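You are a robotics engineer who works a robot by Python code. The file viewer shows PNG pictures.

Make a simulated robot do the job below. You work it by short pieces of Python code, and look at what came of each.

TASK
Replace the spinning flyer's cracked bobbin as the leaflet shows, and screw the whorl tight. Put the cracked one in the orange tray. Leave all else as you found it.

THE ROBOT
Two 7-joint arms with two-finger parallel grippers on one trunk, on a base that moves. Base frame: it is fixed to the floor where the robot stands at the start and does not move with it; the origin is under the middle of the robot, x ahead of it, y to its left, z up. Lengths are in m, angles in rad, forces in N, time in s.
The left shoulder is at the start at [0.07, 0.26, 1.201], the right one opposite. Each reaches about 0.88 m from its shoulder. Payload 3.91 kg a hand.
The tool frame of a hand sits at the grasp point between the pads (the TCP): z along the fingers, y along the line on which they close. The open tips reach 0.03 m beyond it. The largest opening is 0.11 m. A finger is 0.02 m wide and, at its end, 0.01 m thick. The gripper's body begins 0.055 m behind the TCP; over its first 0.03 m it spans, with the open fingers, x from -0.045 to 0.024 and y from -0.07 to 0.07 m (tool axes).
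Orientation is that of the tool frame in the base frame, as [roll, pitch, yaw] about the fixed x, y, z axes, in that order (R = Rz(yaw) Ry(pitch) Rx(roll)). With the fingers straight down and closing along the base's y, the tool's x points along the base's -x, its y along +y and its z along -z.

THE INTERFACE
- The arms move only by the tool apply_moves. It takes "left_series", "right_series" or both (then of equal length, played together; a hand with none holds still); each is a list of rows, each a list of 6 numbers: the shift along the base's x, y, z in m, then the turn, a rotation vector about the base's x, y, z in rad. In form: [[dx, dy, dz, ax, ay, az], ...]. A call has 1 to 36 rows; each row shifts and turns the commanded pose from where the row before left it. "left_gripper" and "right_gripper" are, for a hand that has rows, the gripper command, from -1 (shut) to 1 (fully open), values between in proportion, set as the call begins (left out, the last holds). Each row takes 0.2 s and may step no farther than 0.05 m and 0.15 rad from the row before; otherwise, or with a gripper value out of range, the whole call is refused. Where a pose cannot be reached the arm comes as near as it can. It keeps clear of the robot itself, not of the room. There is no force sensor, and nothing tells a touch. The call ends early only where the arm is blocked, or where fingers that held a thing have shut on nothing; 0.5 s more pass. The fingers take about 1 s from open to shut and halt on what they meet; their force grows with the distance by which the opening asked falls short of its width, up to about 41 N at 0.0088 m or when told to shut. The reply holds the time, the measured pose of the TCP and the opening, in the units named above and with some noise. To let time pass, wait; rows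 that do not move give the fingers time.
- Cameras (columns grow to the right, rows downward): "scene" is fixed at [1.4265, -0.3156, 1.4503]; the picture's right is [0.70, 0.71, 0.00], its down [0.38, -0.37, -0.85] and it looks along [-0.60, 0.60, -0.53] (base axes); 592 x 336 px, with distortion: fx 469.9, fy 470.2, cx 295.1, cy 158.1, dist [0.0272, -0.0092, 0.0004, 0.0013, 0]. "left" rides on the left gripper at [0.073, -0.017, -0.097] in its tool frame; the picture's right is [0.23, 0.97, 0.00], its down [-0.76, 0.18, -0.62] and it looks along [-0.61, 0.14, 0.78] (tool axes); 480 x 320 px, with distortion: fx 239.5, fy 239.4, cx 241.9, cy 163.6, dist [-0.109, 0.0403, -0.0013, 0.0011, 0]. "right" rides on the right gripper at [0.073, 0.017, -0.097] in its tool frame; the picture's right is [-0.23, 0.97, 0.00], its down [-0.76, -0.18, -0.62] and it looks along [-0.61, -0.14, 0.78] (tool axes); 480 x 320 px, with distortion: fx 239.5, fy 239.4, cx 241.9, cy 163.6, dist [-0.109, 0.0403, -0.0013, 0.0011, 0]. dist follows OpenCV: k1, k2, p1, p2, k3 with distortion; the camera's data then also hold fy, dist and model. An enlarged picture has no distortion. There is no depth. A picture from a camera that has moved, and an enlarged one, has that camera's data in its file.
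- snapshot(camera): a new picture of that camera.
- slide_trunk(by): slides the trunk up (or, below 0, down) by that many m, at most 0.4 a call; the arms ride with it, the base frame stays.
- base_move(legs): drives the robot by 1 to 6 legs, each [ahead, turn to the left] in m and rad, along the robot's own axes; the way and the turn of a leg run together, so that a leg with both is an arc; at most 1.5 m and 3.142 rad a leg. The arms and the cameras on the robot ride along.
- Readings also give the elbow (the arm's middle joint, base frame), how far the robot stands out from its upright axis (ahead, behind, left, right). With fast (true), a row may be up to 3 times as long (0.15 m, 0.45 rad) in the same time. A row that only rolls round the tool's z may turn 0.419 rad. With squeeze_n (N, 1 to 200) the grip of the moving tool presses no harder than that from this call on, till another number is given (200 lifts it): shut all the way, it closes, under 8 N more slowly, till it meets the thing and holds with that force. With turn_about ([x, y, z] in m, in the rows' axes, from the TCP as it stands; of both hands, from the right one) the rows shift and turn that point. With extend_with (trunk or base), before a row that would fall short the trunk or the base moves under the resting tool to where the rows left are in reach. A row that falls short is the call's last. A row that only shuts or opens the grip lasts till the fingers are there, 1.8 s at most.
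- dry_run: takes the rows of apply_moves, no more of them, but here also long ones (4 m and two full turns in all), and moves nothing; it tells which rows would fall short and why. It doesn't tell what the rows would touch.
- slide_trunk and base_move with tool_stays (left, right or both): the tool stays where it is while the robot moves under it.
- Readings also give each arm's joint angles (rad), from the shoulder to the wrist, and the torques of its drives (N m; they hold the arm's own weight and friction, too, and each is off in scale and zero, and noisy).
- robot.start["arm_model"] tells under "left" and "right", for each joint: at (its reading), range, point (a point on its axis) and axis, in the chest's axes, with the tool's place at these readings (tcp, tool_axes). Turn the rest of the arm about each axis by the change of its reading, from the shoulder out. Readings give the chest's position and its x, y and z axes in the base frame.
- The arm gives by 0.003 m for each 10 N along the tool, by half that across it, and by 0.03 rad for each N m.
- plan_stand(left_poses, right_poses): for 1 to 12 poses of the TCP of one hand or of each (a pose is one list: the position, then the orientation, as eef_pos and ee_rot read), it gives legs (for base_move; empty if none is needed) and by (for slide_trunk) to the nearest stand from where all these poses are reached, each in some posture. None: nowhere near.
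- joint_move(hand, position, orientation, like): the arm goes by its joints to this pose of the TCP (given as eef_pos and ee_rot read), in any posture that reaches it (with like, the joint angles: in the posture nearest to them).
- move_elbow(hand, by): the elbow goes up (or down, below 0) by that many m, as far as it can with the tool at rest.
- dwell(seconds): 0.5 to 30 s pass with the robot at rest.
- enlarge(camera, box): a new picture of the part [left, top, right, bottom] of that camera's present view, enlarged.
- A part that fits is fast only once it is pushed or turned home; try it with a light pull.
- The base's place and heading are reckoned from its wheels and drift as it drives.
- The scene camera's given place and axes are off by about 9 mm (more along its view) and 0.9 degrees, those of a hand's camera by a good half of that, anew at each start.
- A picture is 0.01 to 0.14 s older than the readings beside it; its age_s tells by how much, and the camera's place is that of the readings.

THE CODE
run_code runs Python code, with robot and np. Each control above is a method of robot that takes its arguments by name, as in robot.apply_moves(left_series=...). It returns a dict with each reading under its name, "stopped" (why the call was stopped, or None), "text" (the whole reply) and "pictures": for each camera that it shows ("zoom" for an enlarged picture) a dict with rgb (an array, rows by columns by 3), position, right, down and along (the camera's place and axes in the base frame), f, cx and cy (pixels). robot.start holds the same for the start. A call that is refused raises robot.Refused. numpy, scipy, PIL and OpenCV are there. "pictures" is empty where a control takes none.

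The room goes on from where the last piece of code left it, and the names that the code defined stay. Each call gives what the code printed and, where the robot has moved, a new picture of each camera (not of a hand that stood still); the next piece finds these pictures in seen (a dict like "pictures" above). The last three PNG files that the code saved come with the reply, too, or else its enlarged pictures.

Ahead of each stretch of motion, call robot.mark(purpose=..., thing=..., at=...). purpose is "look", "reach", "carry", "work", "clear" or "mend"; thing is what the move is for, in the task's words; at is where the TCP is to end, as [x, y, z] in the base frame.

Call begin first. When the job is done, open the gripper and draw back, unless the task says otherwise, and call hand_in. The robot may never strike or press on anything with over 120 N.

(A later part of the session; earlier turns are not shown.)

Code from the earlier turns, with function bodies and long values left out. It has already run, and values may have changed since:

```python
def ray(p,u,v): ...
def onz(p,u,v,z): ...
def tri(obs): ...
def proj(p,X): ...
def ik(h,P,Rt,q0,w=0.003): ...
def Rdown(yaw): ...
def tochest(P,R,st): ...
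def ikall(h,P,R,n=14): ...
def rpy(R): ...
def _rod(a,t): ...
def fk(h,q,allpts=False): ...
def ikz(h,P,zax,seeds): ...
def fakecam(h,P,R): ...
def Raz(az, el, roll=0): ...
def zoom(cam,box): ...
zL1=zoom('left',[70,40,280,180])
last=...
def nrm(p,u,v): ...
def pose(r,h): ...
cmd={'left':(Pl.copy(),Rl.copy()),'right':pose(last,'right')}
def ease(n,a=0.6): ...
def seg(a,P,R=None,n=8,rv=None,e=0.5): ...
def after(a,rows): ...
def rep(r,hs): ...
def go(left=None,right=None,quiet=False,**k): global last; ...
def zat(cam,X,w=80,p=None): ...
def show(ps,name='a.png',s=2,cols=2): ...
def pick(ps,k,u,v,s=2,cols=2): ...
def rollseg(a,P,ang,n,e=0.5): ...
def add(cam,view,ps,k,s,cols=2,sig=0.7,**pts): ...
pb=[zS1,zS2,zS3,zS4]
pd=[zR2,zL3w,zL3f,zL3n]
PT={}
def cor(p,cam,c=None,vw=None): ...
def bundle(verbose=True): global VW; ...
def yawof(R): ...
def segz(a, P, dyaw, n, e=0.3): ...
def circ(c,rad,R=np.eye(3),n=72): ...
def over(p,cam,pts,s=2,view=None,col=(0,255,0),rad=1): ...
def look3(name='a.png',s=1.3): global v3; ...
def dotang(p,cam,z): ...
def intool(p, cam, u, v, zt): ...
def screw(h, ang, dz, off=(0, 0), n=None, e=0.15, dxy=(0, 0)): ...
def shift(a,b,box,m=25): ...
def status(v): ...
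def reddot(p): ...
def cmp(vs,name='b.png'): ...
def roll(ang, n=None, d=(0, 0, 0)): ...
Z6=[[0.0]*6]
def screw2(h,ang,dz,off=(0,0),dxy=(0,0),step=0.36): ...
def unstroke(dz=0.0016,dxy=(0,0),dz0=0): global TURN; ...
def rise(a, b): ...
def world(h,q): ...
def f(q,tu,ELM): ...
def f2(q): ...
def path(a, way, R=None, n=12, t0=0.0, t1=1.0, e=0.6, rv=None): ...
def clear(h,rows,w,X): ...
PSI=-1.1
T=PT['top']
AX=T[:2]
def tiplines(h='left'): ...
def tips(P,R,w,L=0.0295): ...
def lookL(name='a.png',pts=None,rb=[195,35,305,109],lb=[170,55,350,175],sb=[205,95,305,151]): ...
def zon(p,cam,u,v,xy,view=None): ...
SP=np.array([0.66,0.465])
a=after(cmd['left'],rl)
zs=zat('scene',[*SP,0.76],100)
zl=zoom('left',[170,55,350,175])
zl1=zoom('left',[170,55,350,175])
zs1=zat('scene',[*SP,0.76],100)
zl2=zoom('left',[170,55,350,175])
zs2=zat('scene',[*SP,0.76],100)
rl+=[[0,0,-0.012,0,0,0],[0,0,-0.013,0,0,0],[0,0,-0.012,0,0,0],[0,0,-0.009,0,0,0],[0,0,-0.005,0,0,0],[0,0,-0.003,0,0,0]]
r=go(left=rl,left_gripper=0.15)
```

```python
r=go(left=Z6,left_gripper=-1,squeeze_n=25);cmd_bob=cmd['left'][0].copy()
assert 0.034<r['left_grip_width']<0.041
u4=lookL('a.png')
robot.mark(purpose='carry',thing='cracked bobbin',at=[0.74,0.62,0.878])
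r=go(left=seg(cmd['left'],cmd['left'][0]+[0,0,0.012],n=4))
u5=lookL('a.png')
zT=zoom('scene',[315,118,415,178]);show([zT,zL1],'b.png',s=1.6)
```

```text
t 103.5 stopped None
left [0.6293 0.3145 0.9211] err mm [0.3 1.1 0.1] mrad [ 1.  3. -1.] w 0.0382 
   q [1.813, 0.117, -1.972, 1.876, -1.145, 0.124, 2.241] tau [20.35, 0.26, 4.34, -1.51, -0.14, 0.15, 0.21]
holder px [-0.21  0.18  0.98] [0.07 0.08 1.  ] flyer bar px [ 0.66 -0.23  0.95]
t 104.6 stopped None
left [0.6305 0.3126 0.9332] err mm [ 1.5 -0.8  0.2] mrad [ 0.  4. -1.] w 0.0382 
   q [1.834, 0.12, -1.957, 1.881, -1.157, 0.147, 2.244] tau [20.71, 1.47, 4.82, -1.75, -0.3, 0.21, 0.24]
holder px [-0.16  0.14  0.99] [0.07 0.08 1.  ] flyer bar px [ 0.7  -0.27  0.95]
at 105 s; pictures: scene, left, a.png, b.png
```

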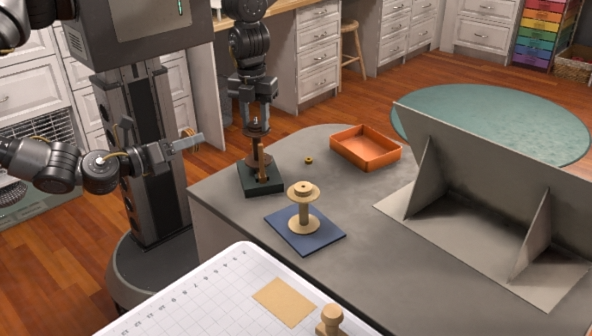

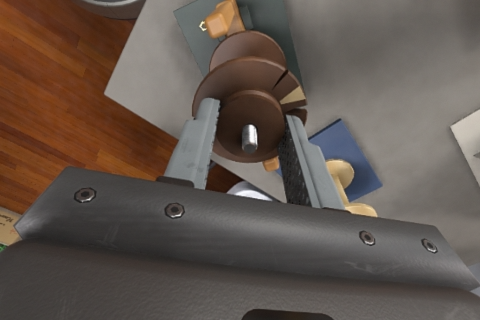

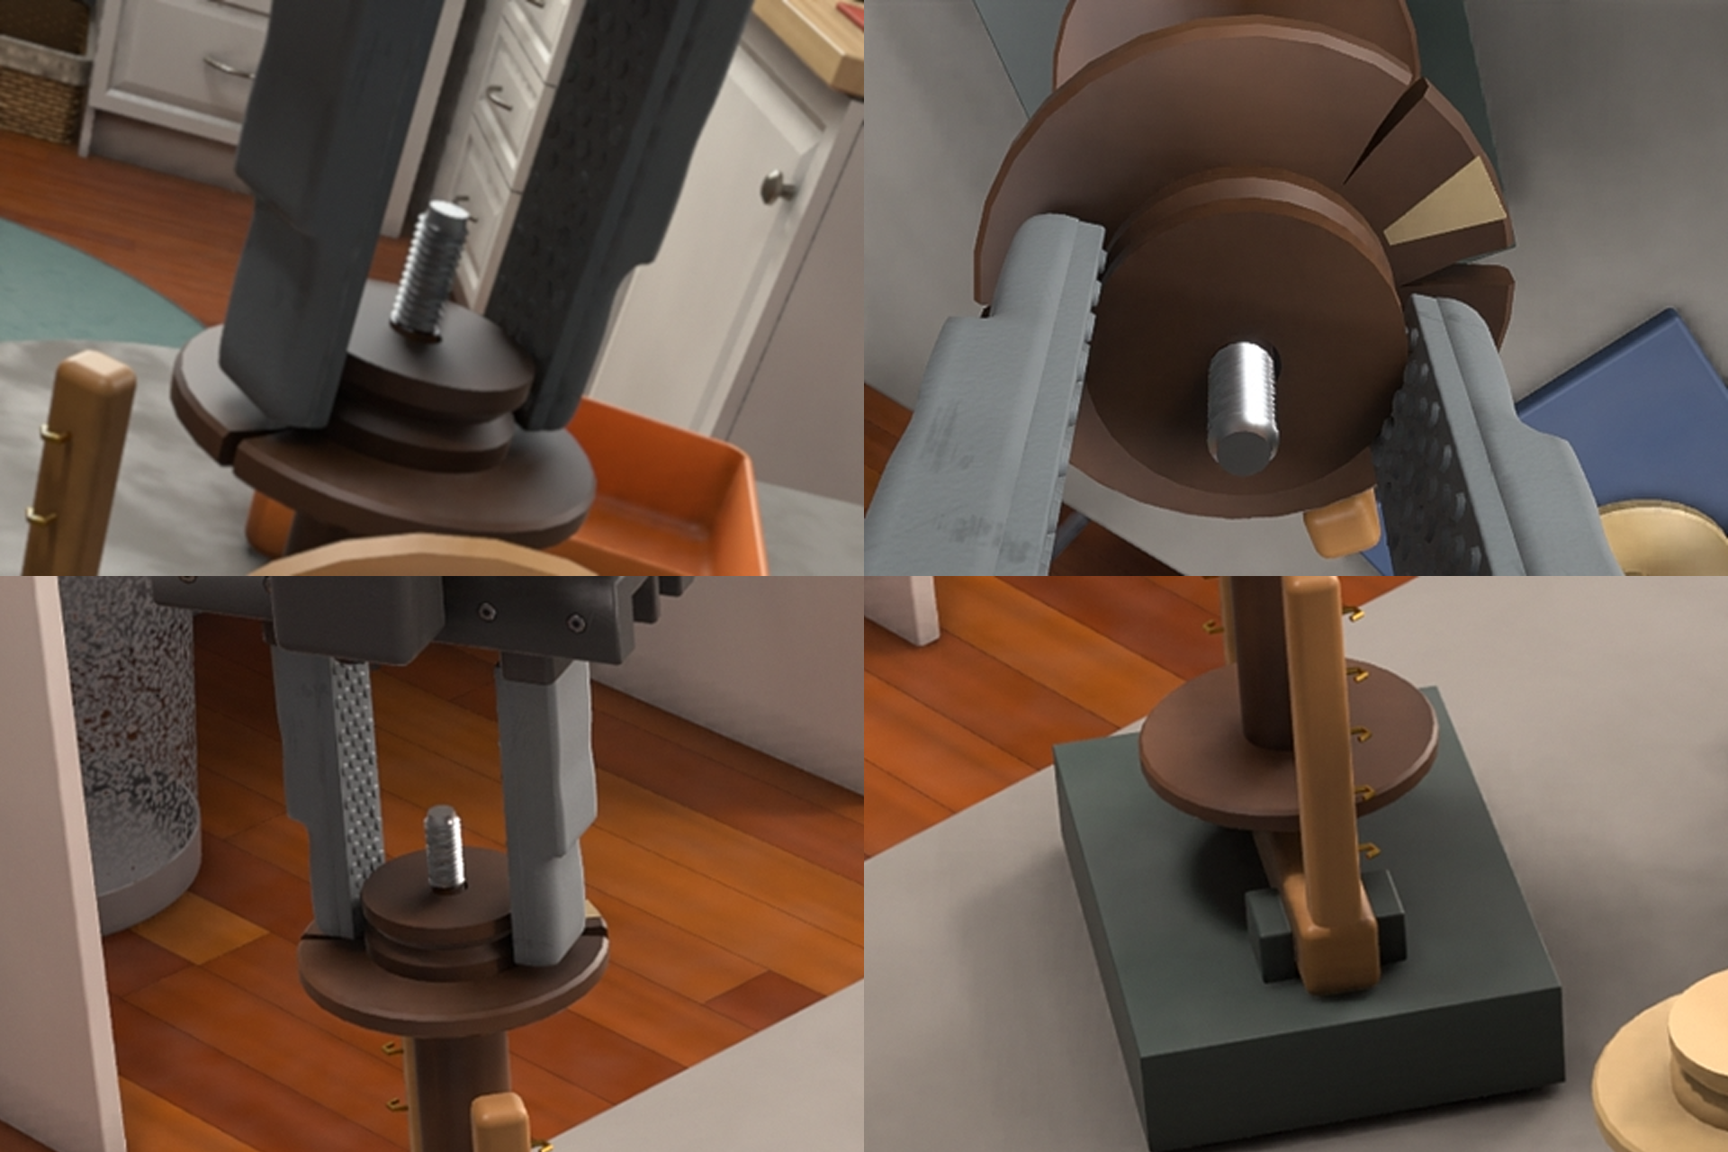

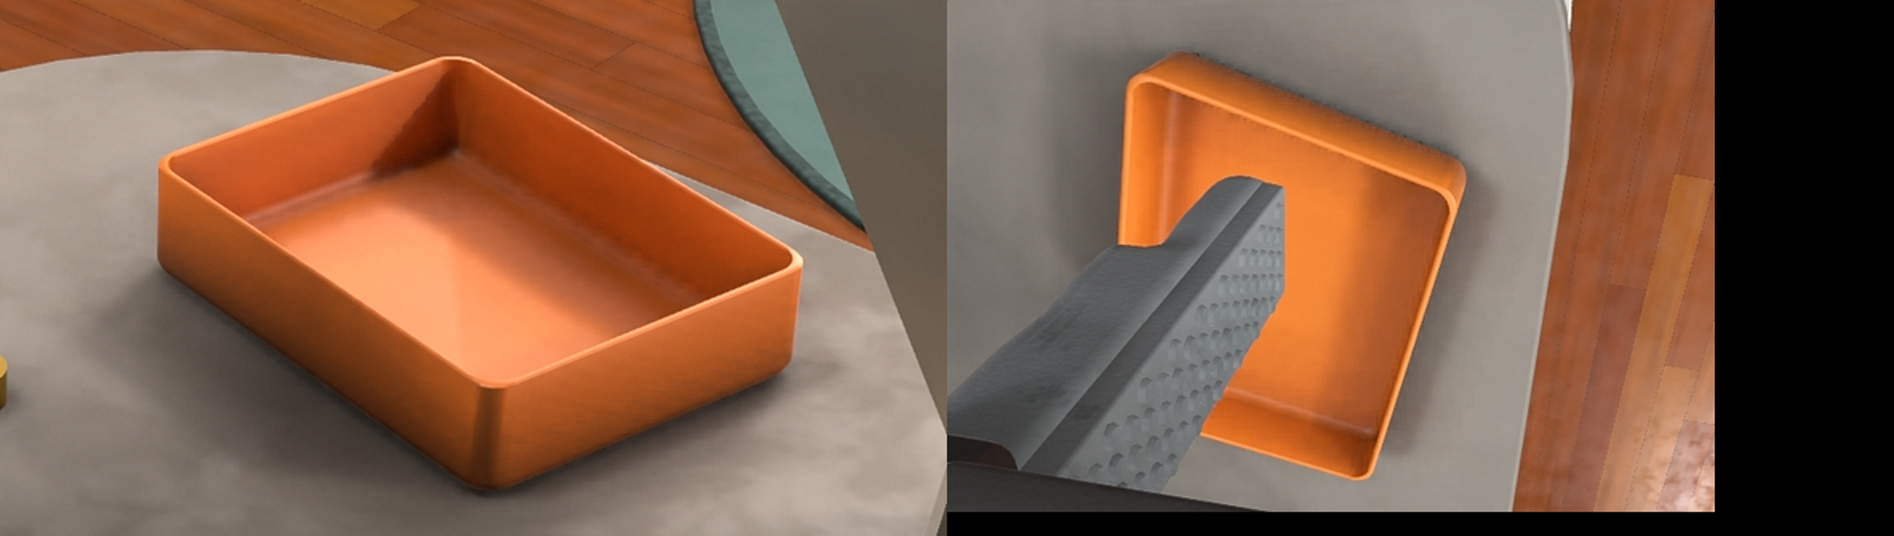

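```python
ph=[cor(zT,'scene'),cor(zL1,'left')]
cs=[tri([pick(ph,0,*a,1.6),pick(ph,1,*b,1.6)]) for a,b in [((164,162),(1133,80)),((452,59),(1450,194)),((798,261),(1368,476))]]
print(cs);zt_=np.mean([c[0][2] for c in cs])
tc=np.array([onz(ph[0],*pick(ph,0,*a,1.6)[1:],zt_) for a in [(164,162),(452,59),(798,261),(490,385)]]);print(tc,tc.mean(0));TR=tc.mean(0)[:2]
r=go(left=seg(cmd['left'],[0.6286,0.3134,1.054],n=14,e=0.4))
u6=lookL('a.png',rb=[195,20,305,94])
```

```text
[(array([0.6505, 0.5629, 0.7858]), array([0.0005, 0.0005])), (array([0.6719, 0.6833, 0.784 ]), array([0., 0.])), (array([0.8317, 0.6543, 0.7837]), array([0.0006, 0.0006]))]
[[0.6495 0.5649 0.7845]
 [0.6725 0.6825 0.7845]
 [0.8323 0.6524 0.7845]
 [0.8084 0.5321 0.7845]] [0.7407 0.608  0.7845]
t 107.8 stopped None
left [0.6311 0.3133 1.0541] err mm [ 2.5 -0.1  0.1] mrad [ 1.  3. -1.] w 0.0382 
   q [2.07, 0.157, -1.843, 1.894, -1.23, 0.41, 2.244] tau [20.0, 2.72, 4.61, -3.98, -0.24, 0.29, 0.25]
holder px [-0.27  0.25  0.98] [0.1  0.17 0.99] flyer bar px [ 0.21 -0.89  0.96]
at 108 s; pictures: scene, left, a.png
```

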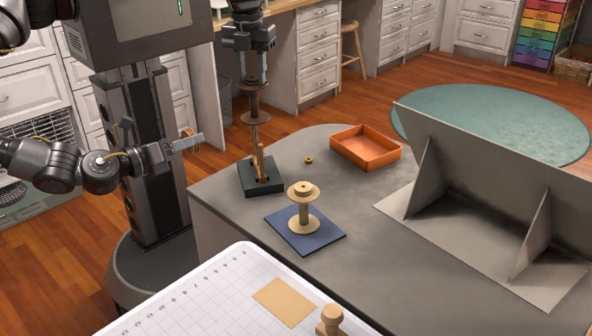

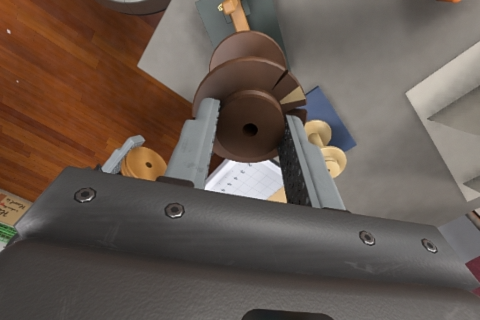

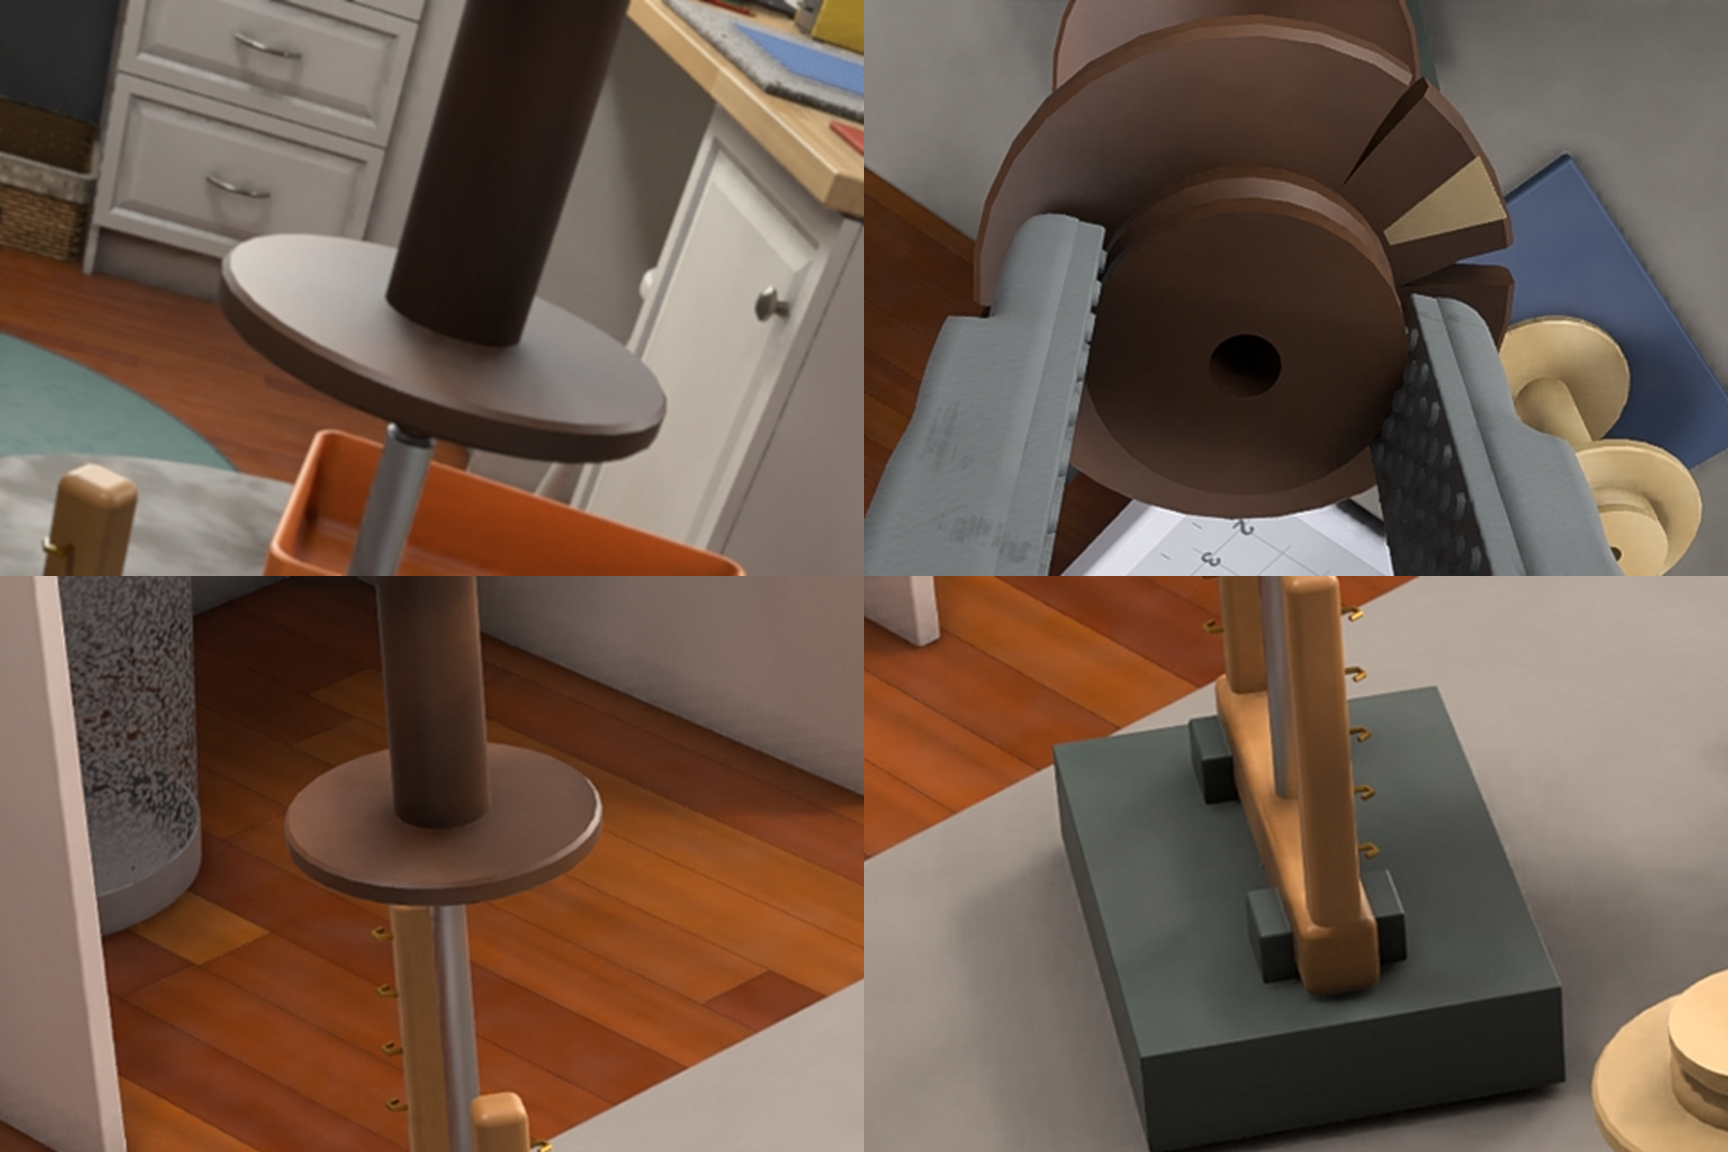

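```python
pts=np.vstack([circ([*AX,0.926],0.035),circ([*AX,0.932],0.034),circ([*AX,0.932],0.011)])
show([over(u6[0],'right',pts,view='R5'),over(u6[2],'scene',pts)[:640,100:1060]],'b.png',s=1)
robot.mark(purpose='carry',thing='cracked bobbin',at=[*TR.round(3),0.877])
rl=[[0,0,0.007,0,0,0],[0,0,0.012,0,0,0]];a=after(cmd['left'],rl)
rl+=path(a,[a[0]+[0,0,0.05],[*TR,1.13],[*TR,1.0],[*TR,0.89]],n=16)
print(clear('left',rl,0.038,T)[:,:3]-[*AX,0.128])
r=go(left=rl)
zs=zoom('scene',[300,95,430,175]);zl=zoom('left',[130,0,370,160]);show([zs,zl],s=1.6)
```

```text
max step 0.0485 0.0
[[-0.0003  0.      0.933 ]
 [-0.0003  0.      0.945 ]
 [ 0.0003  0.0014  0.9505]
 [ 0.0025  0.0072  0.9571]
 [ 0.0073  0.0199  0.964 ]
 [ 0.0157  0.042   0.9702]
 [ 0.028   0.0742  0.9739]
 [ 0.0435  0.1149  0.9727]
 [ 0.0605  0.1597  0.9648]
 [ 0.0768  0.2025  0.9492]
 [ 0.0904  0.2383  0.9264]
 [ 0.1003  0.2643  0.8984]
 [ 0.1065  0.2805  0.8684]
 [ 0.1097  0.2892  0.8392]
 [ 0.1112  0.2929  0.8132]
 [ 0.1117  0.2942  0.7917]
 [ 0.1118  0.2945  0.7748]
 [ 0.1118  0.2946  0.762 ]]
t 112.0 stopped None
left [0.7425 0.6096 0.891 ] err mm [1.8 1.6 1. ] mrad [-0.  5. -2.] w 0.0382 
   q [1.789, 0.674, -2.168, 1.559, -1.115, 0.178, 1.377] tau [22.27, -3.2, 4.51, -1.41, -0.18, 0.11, 0.33]
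at 112 s; pictures: scene, left, b.png, a.png
```

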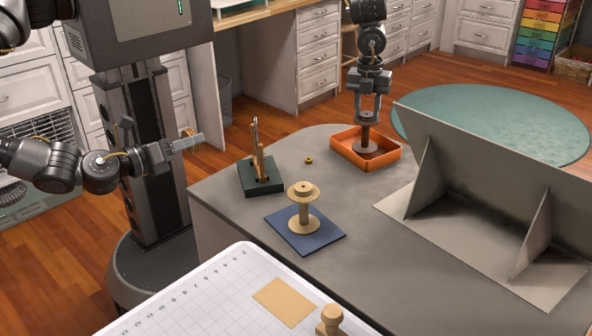

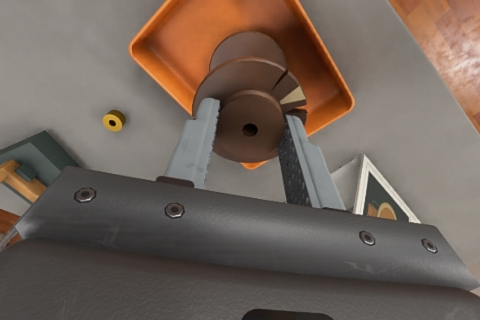

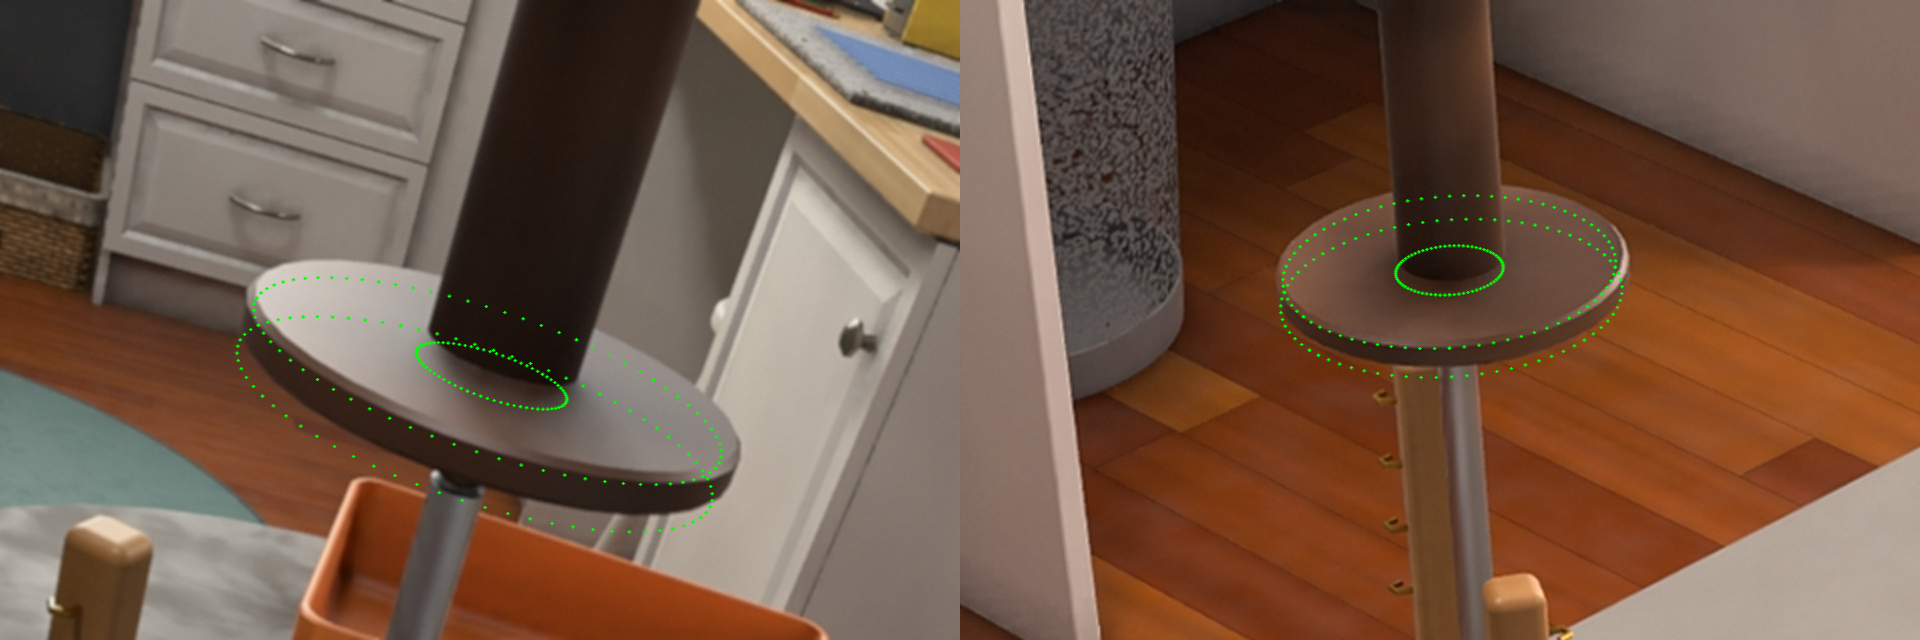

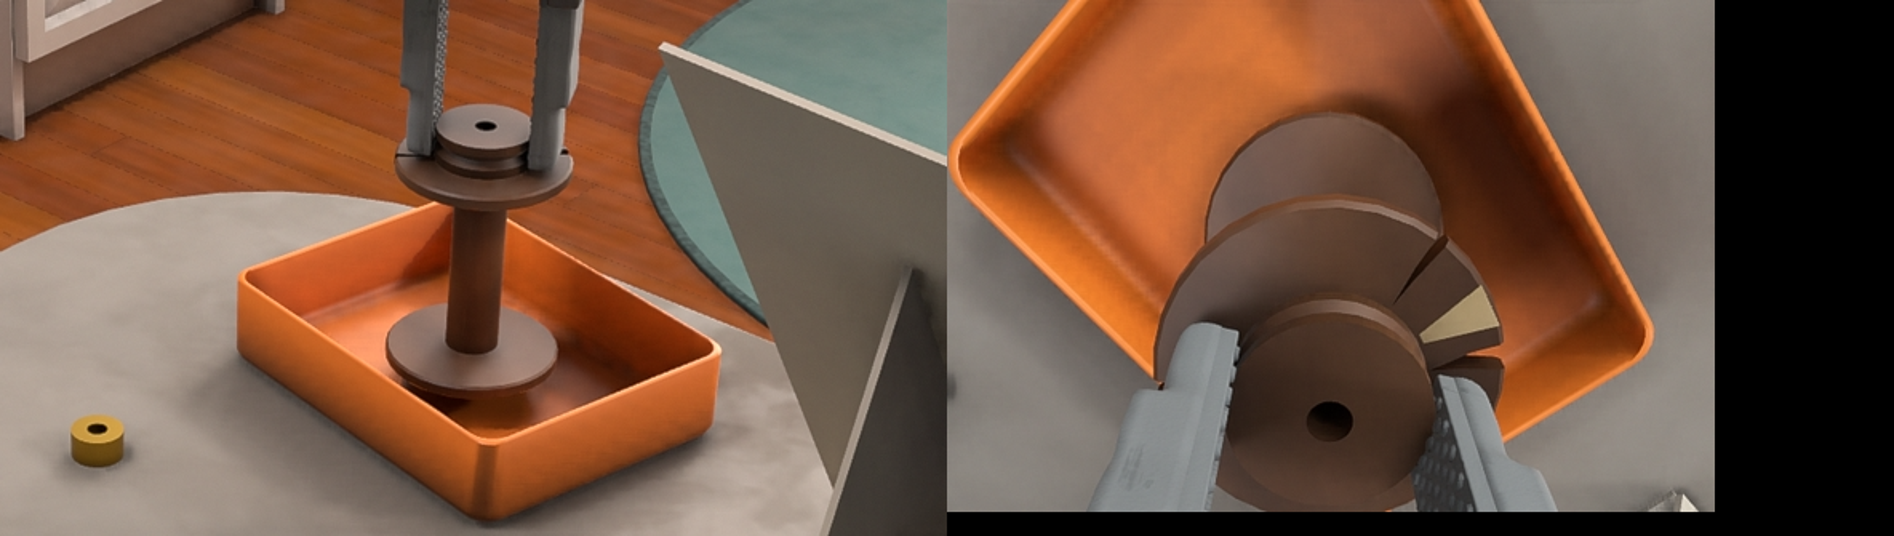

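```python
zl_spv=zoom('left',[75,93,155,147]);zl_spv['r']=last
r=go(left=seg(cmd['left'],[*TR,0.8728],n=5))
zs1=zoom('scene',[300,95,430,175]);zl1=zoom('left',[130,0,370,160])
print('in hand',shift(zl,zl1,(215,240,265,290)),'scene',shift(zs,zs1,(280,62,325,98),m=40))
robot.mark(purpose='clear',thing='cracked bobbin',at=[*TR.round(3),0.93])
r=go(left=Z6,left_gripper=0.15)
zs2=zoom('scene',[300,95,430,175]);print('drop at release',shift(zs1,zs2,(280,85,325,120)))
show([zs1,zs2],s=1.6)
TILT=0.15;RN=Raz(PSI,np.pi/2-TILT);H=PT['hole']
# pad point that is to meet the pulley's middle
Pg=H+[0,0,-0.0055]-RN[:,2]*0.024;print(Pg,[t-H for t in tips(Pg,RN,0.038)])
rl=path(cmd['left'],[[*TR,0.99],[0.75,0.45,1.0],[0.82,0.28,0.99],Pg+[0,0,0.04]],RN,n=16,t0=0.15,t1=0.8)
print(clear('left',rl,0.064,T));print(robot.dry_run(left_series=rl+[[0,0,-0.04,0,0,0],[0,0,0.06,0,0,0],[-0.08,0.02,0.14,0,0,0]])['text'])
```

```text
t 113.2 stopped None
left [0.742  0.6073 0.8759] err mm [ 1.3 -0.7  3.1] mrad [3. 1. 0.] w 0.0382 
   q [1.756, 0.67, -2.168, 1.543, -1.096, 0.157, 1.372] tau [18.91, -4.42, 3.81, 0.19, 0.07, 0.33, 0.35]
in hand [-0.04  0.07  1.  ] scene [-1.42 19.94  0.99]
t 113.9 stopped None
left [0.7419 0.6088 0.8742] err mm [1.2 0.8 1.4] mrad [3. 1. 0.] w 0.0634 
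   q [1.752, 0.67, -2.169, 1.543, -1.094, 0.155, 1.374] tau [20.97, -3.32, 4.1, -1.31, -0.1, 0.15, 0.27]
drop at release [0.31 0.07 0.99]
[0.8434 0.2649 0.8792] [array([-0.0121, -0.0182, -0.0094]), array([-0.021 , -0.0005, -0.0124]), array([ 0.0218, -0.0009, -0.0094]), array([ 0.0128,  0.0167, -0.0124])]
max step 0.0466 0.017
[[0.7407 0.6072 0.8858 0.8538 0.2886]
 [0.741  0.6039 0.9013 0.8693 0.2817]
 [0.7417 0.5964 0.9187 0.8866 0.2712]
 [0.7433 0.5823 0.9367 0.9045 0.2556]
 [0.7464 0.56   0.9536 0.9213 0.2341]
 [0.7518 0.5287 0.9676 0.9351 0.2069]
 [0.7598 0.4895 0.9773 0.9447 0.177 ]
 [0.7704 0.4453 0.982  0.9493 0.1506]
 [0.7831 0.4005 0.9816 0.9488 0.1361]
 [0.7966 0.3594 0.9768 0.9438 0.132 ]
 [0.8096 0.3254 0.9685 0.9355 0.1407]
 [0.8208 0.3001 0.9582 0.9251 0.1547]
 [0.8296 0.2831 0.9471 0.914  0.1683]
 [0.8361 0.2729 0.9365 0.9034 0.1789]
 [0.8405 0.2674 0.9271 0.8939 0.1865]
 [0.8434 0.2649 0.9192 0.8861 0.1918]]
every row is in reach
at 114 s; pictures: scene, left, a.png
```

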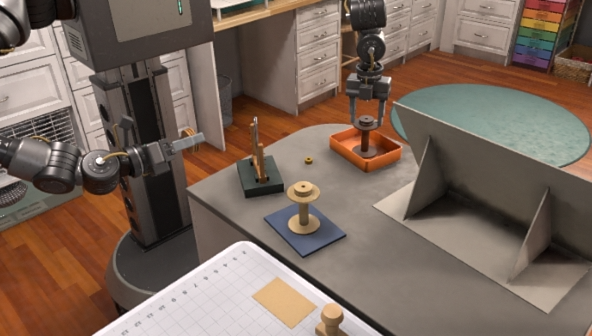

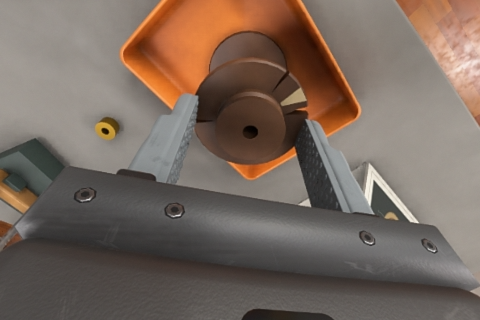

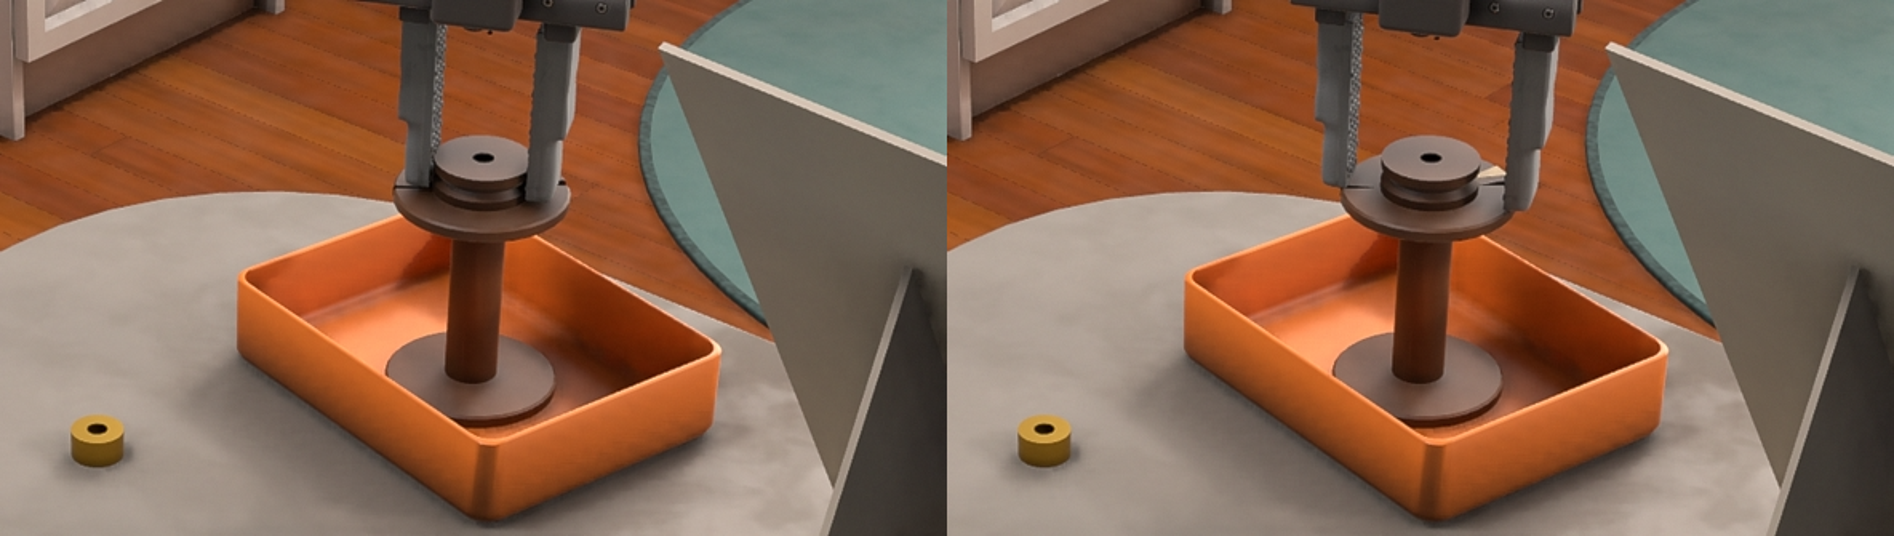

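```python
robot.mark(purpose='reach',thing='new bobbin',at=Pg.round(3).tolist())
r=go(left=rl)
zL7=zoom('left',[170,40,350,160]);zL7b=zoom('left',[150,0,370,147]);zR7=zoom('right',[330,115,450,195]);zS8=zoom('scene',[255,160,355,216])
pts=np.vstack([circ(H,0.0195),circ(H,0.0044,n=24),tiplines()])
pi_=[zL7,zL7b,zR7]
show([over(zL7,'left',pts),over(zL7b,'left',[]),over(zR7,'right',pts,view='R5'),over(zS8,'scene',pts)[:640,100:1060]],s=1)
```

```text
t 117.5 stopped None
left [0.8446 0.2647 0.9208] err mm [ 1.2 -0.2  1.6] mrad [-0. -2.  5.] w 0.0634 
   q [1.674, -0.176, -2.143, 0.691, -1.077, 0.527, 1.517] tau [24.98, 0.96, 2.66, -3.9, 0.36, 0.15, 0.28]
at 118 s; pictures: scene, left, a.png
```

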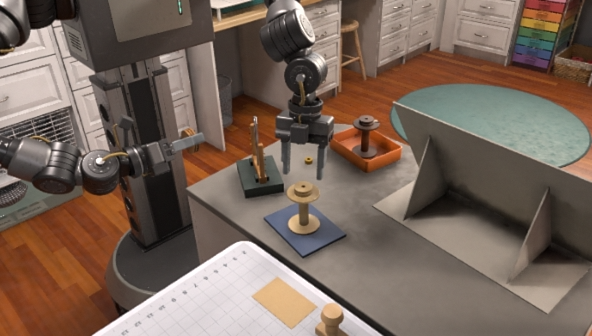

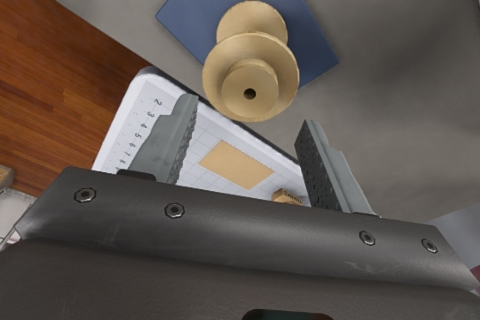

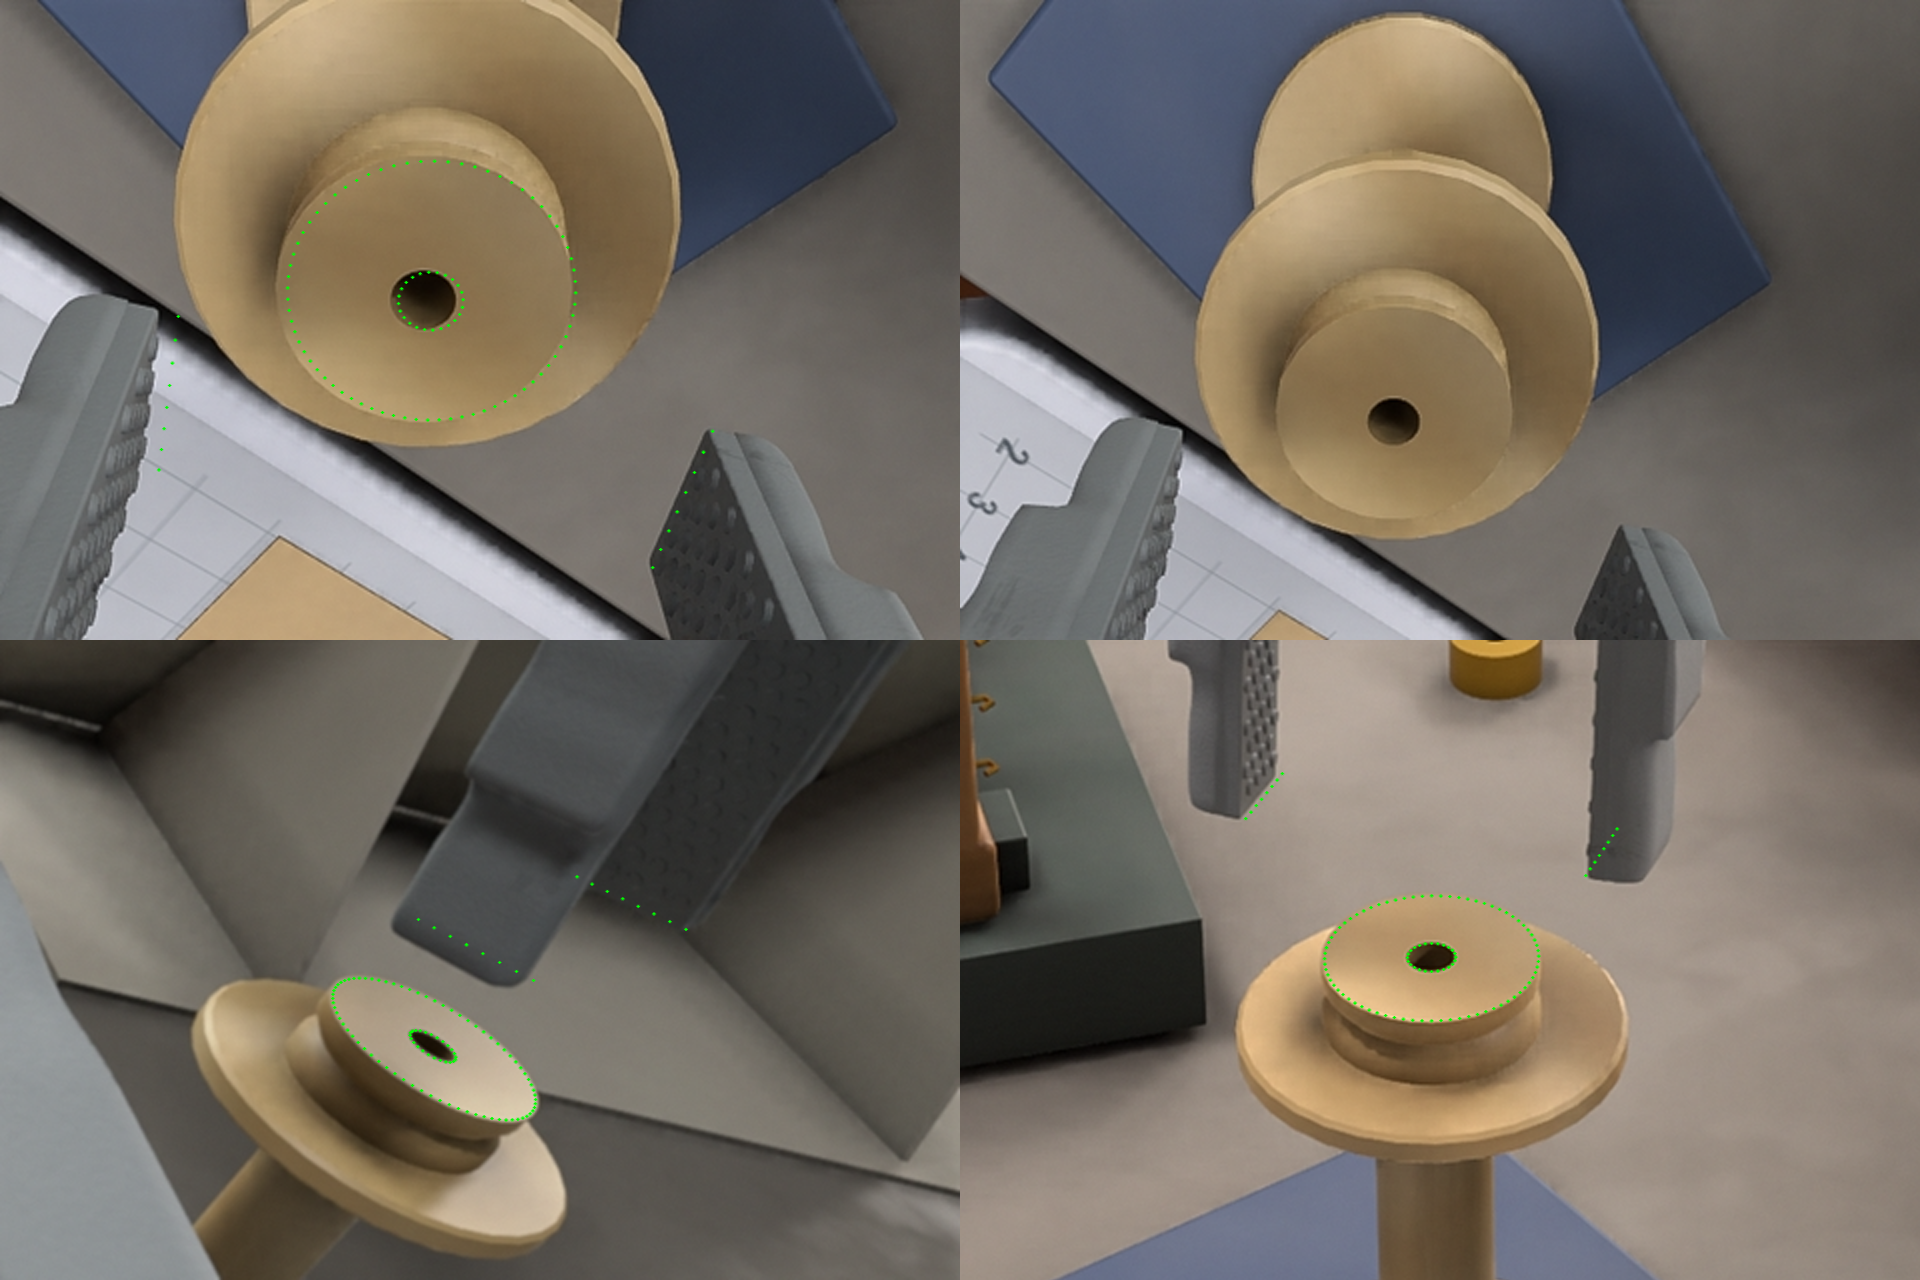

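```python
r=go(left=seg(cmd['left'],cmd['left'][0]+[-0.0006,0,-0.041],n=6))
def lookN(name):
    v=[zoom('left',[170,55,350,175]),zoom('left',[170,5,350,125]),zoom('right',[330,125,450,205]),zoom('scene',[255,176,355,232])]
    pts=np.vstack([circ(H,0.0044,n=24),tiplines()])
    show([over(v[0],'left',pts),over(v[1],'left',[]),over(v[2],'right',pts,view='R5'),over(v[3],'scene',pts)[:640,100:1060]],name,s=0.9);return v
n0=lookN('a.png')
```

```text
t 119.1 stopped None
left [0.8437 0.2642 0.8785] err mm [ 0.9 -0.7  0.3] mrad [ 0. -1.  1.] w 0.0634 
   q [1.593, -0.197, -2.173, 0.627, -1.031, 0.51, 1.503] tau [24.76, 0.08, 2.23, -4.49, 0.39, 0.14, 0.26]
at 119 s; pictures: scene, left, a.png
```

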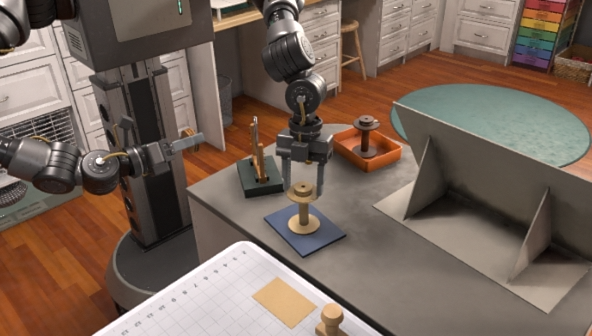

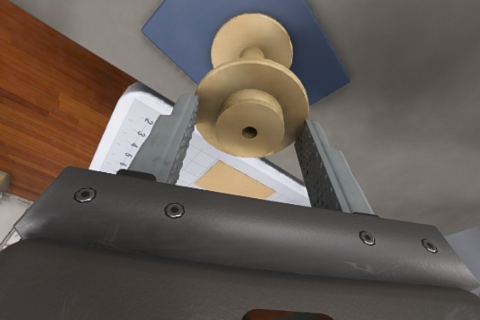

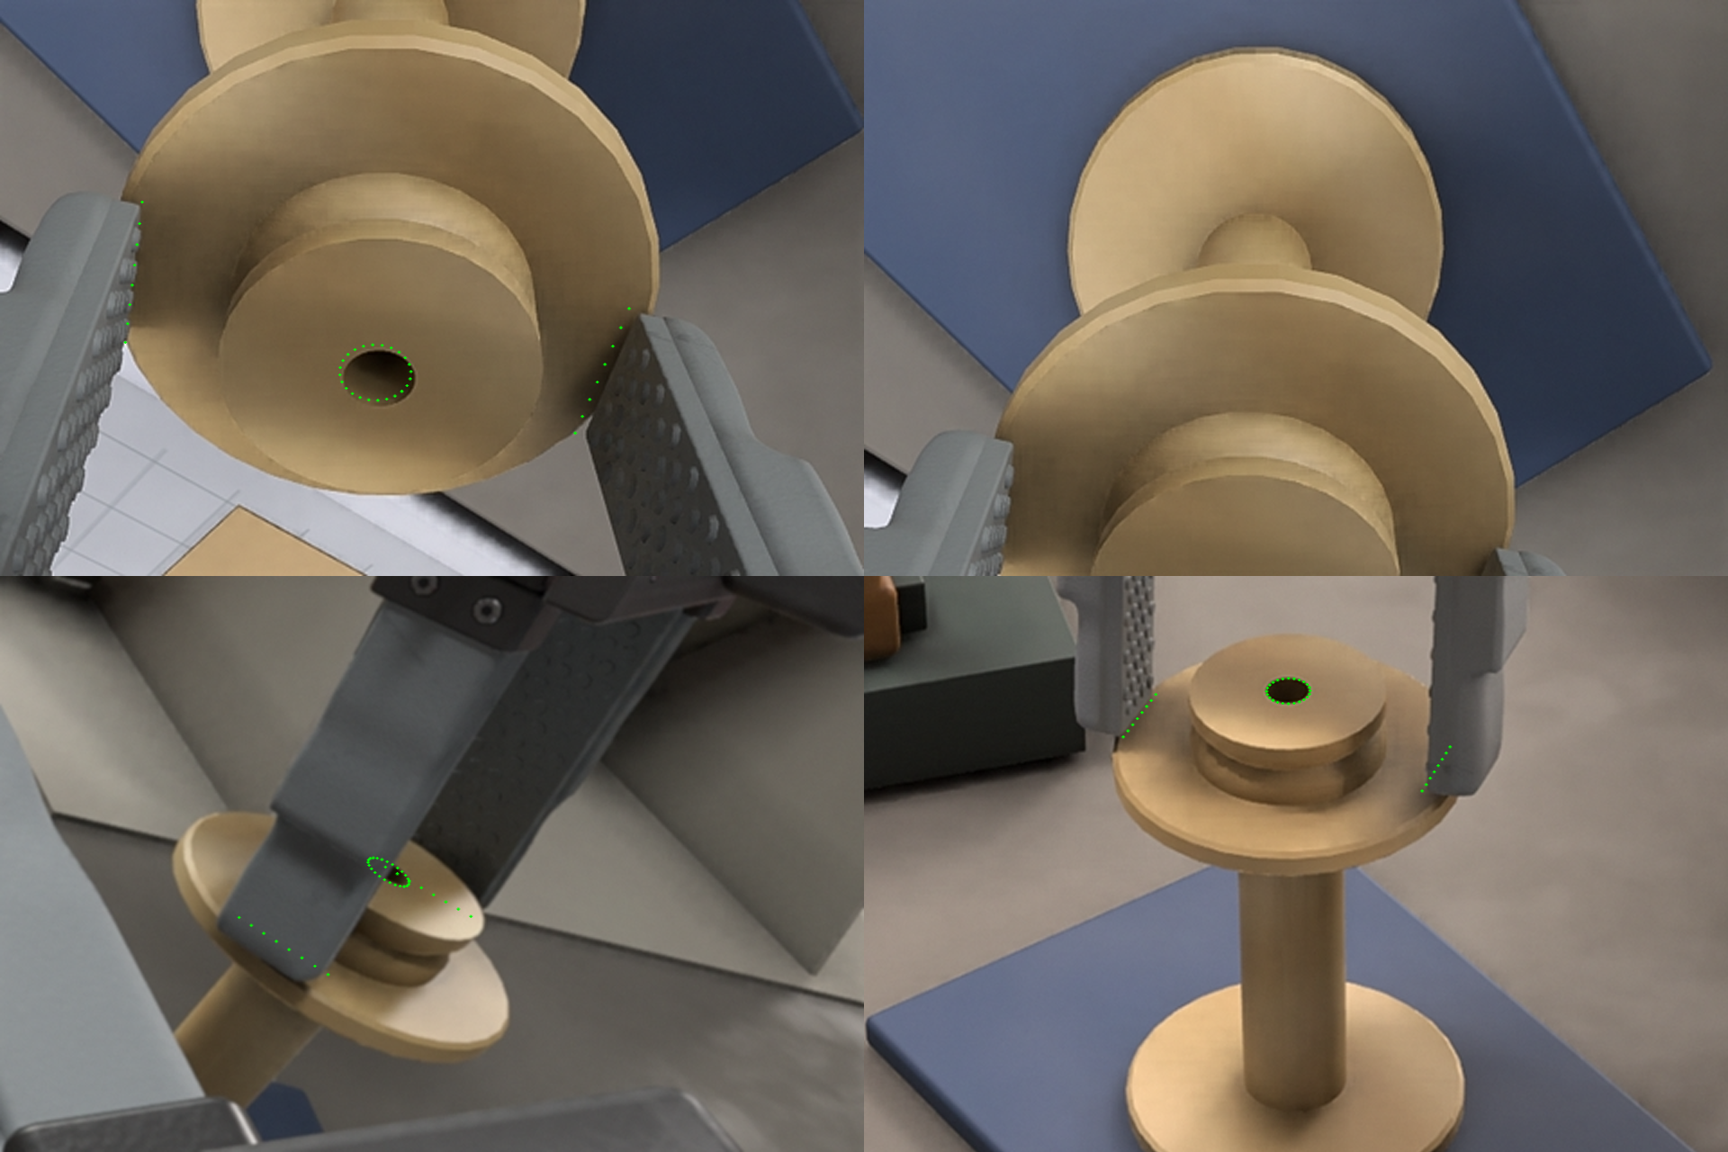

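```python
r=go(left=Z6,left_gripper=-1,squeeze_n=30);assert 0.034<r['left_grip_width']<0.041
n1=lookN('a.png');r_grip=last;cmd_new=cmd['left'][0].copy()
print('moved at grip',shift(n0[3],n1[3],(265,50,305,78)),shift(n0[3],n1[3],(160,250,260,330)))
dH=cmd_new-H
Ph=np.r_[AX+dH[:2]+[-0.0005,0],cmd_new[2]+(0.941-0.753)]
robot.mark(purpose='carry',thing='new bobbin',at=[*Ph[:2].round(3),0.921])
rl=path(cmd['left'],[cmd_new+[0,0,0.12],[0.80,0.275,1.11],Ph+[0.02,-0.005,0.03],Ph],n=18)
c=clear('left',rl,0.038,T)[:,:3]-dH-[*AX,0.108];print(np.c_[np.hypot(c[:,0],c[:,1]),c[:,2]].T)
dd=np.hypot(c[:,0],c[:,1]);assert c[dd<0.11,2].min()>0.92 and c[(dd<0.06)&(dd>0.004),2].min()>0.944
r=go(left=rl)
w0=lookL('b.png',rb=[195,20,305,94])
```

```text
t 120.8 stopped None
left [0.8438 0.2644 0.8786] err mm [ 1.  -0.5  0.4] mrad [ 1. -0.  1.] w 0.0388 
   q [1.592, -0.201, -2.178, 0.621, -1.033, 0.515, 1.501] tau [24.5, -0.94, 2.24, -4.27, 0.03, 0.22, 0.22]
moved at grip [ 1.   -0.53  0.98] [ 0.32 -0.75  0.99]
max step 0.0297 0.0
[[0.2221 0.2214 0.2195 0.2159 0.2095 0.1993 0.1845 0.165  0.1413 0.1151
  0.0885 0.0638 0.0427 0.0263 0.0145 0.0068 0.0021 0.0005]
 [0.765  0.7803 0.7989 0.8208 0.8453 0.8709 0.8958 0.9181 0.9361 0.9489
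  0.9562 0.9589 0.9581 0.9552 0.9514 0.9475 0.9439 0.941 ]]
t 124.6 stopped None
left [0.6267 0.3169 1.0659] err mm [ 0.6  0.3 -0.3] mrad [ 2. -0.  3.] w 0.0388 
   q [2.025, 0.269, -1.724, 2.012, -1.234, 0.283, 2.299] tau [19.01, -0.18, 4.82, -2.9, 0.28, 0.0, 0.32]
holder px [-0.26  0.25  0.98] [0.13 0.22 0.99] flyer bar px [ 0.21 -0.9   0.96]
at 125 s; pictures: scene, left, a.png, b.png
```

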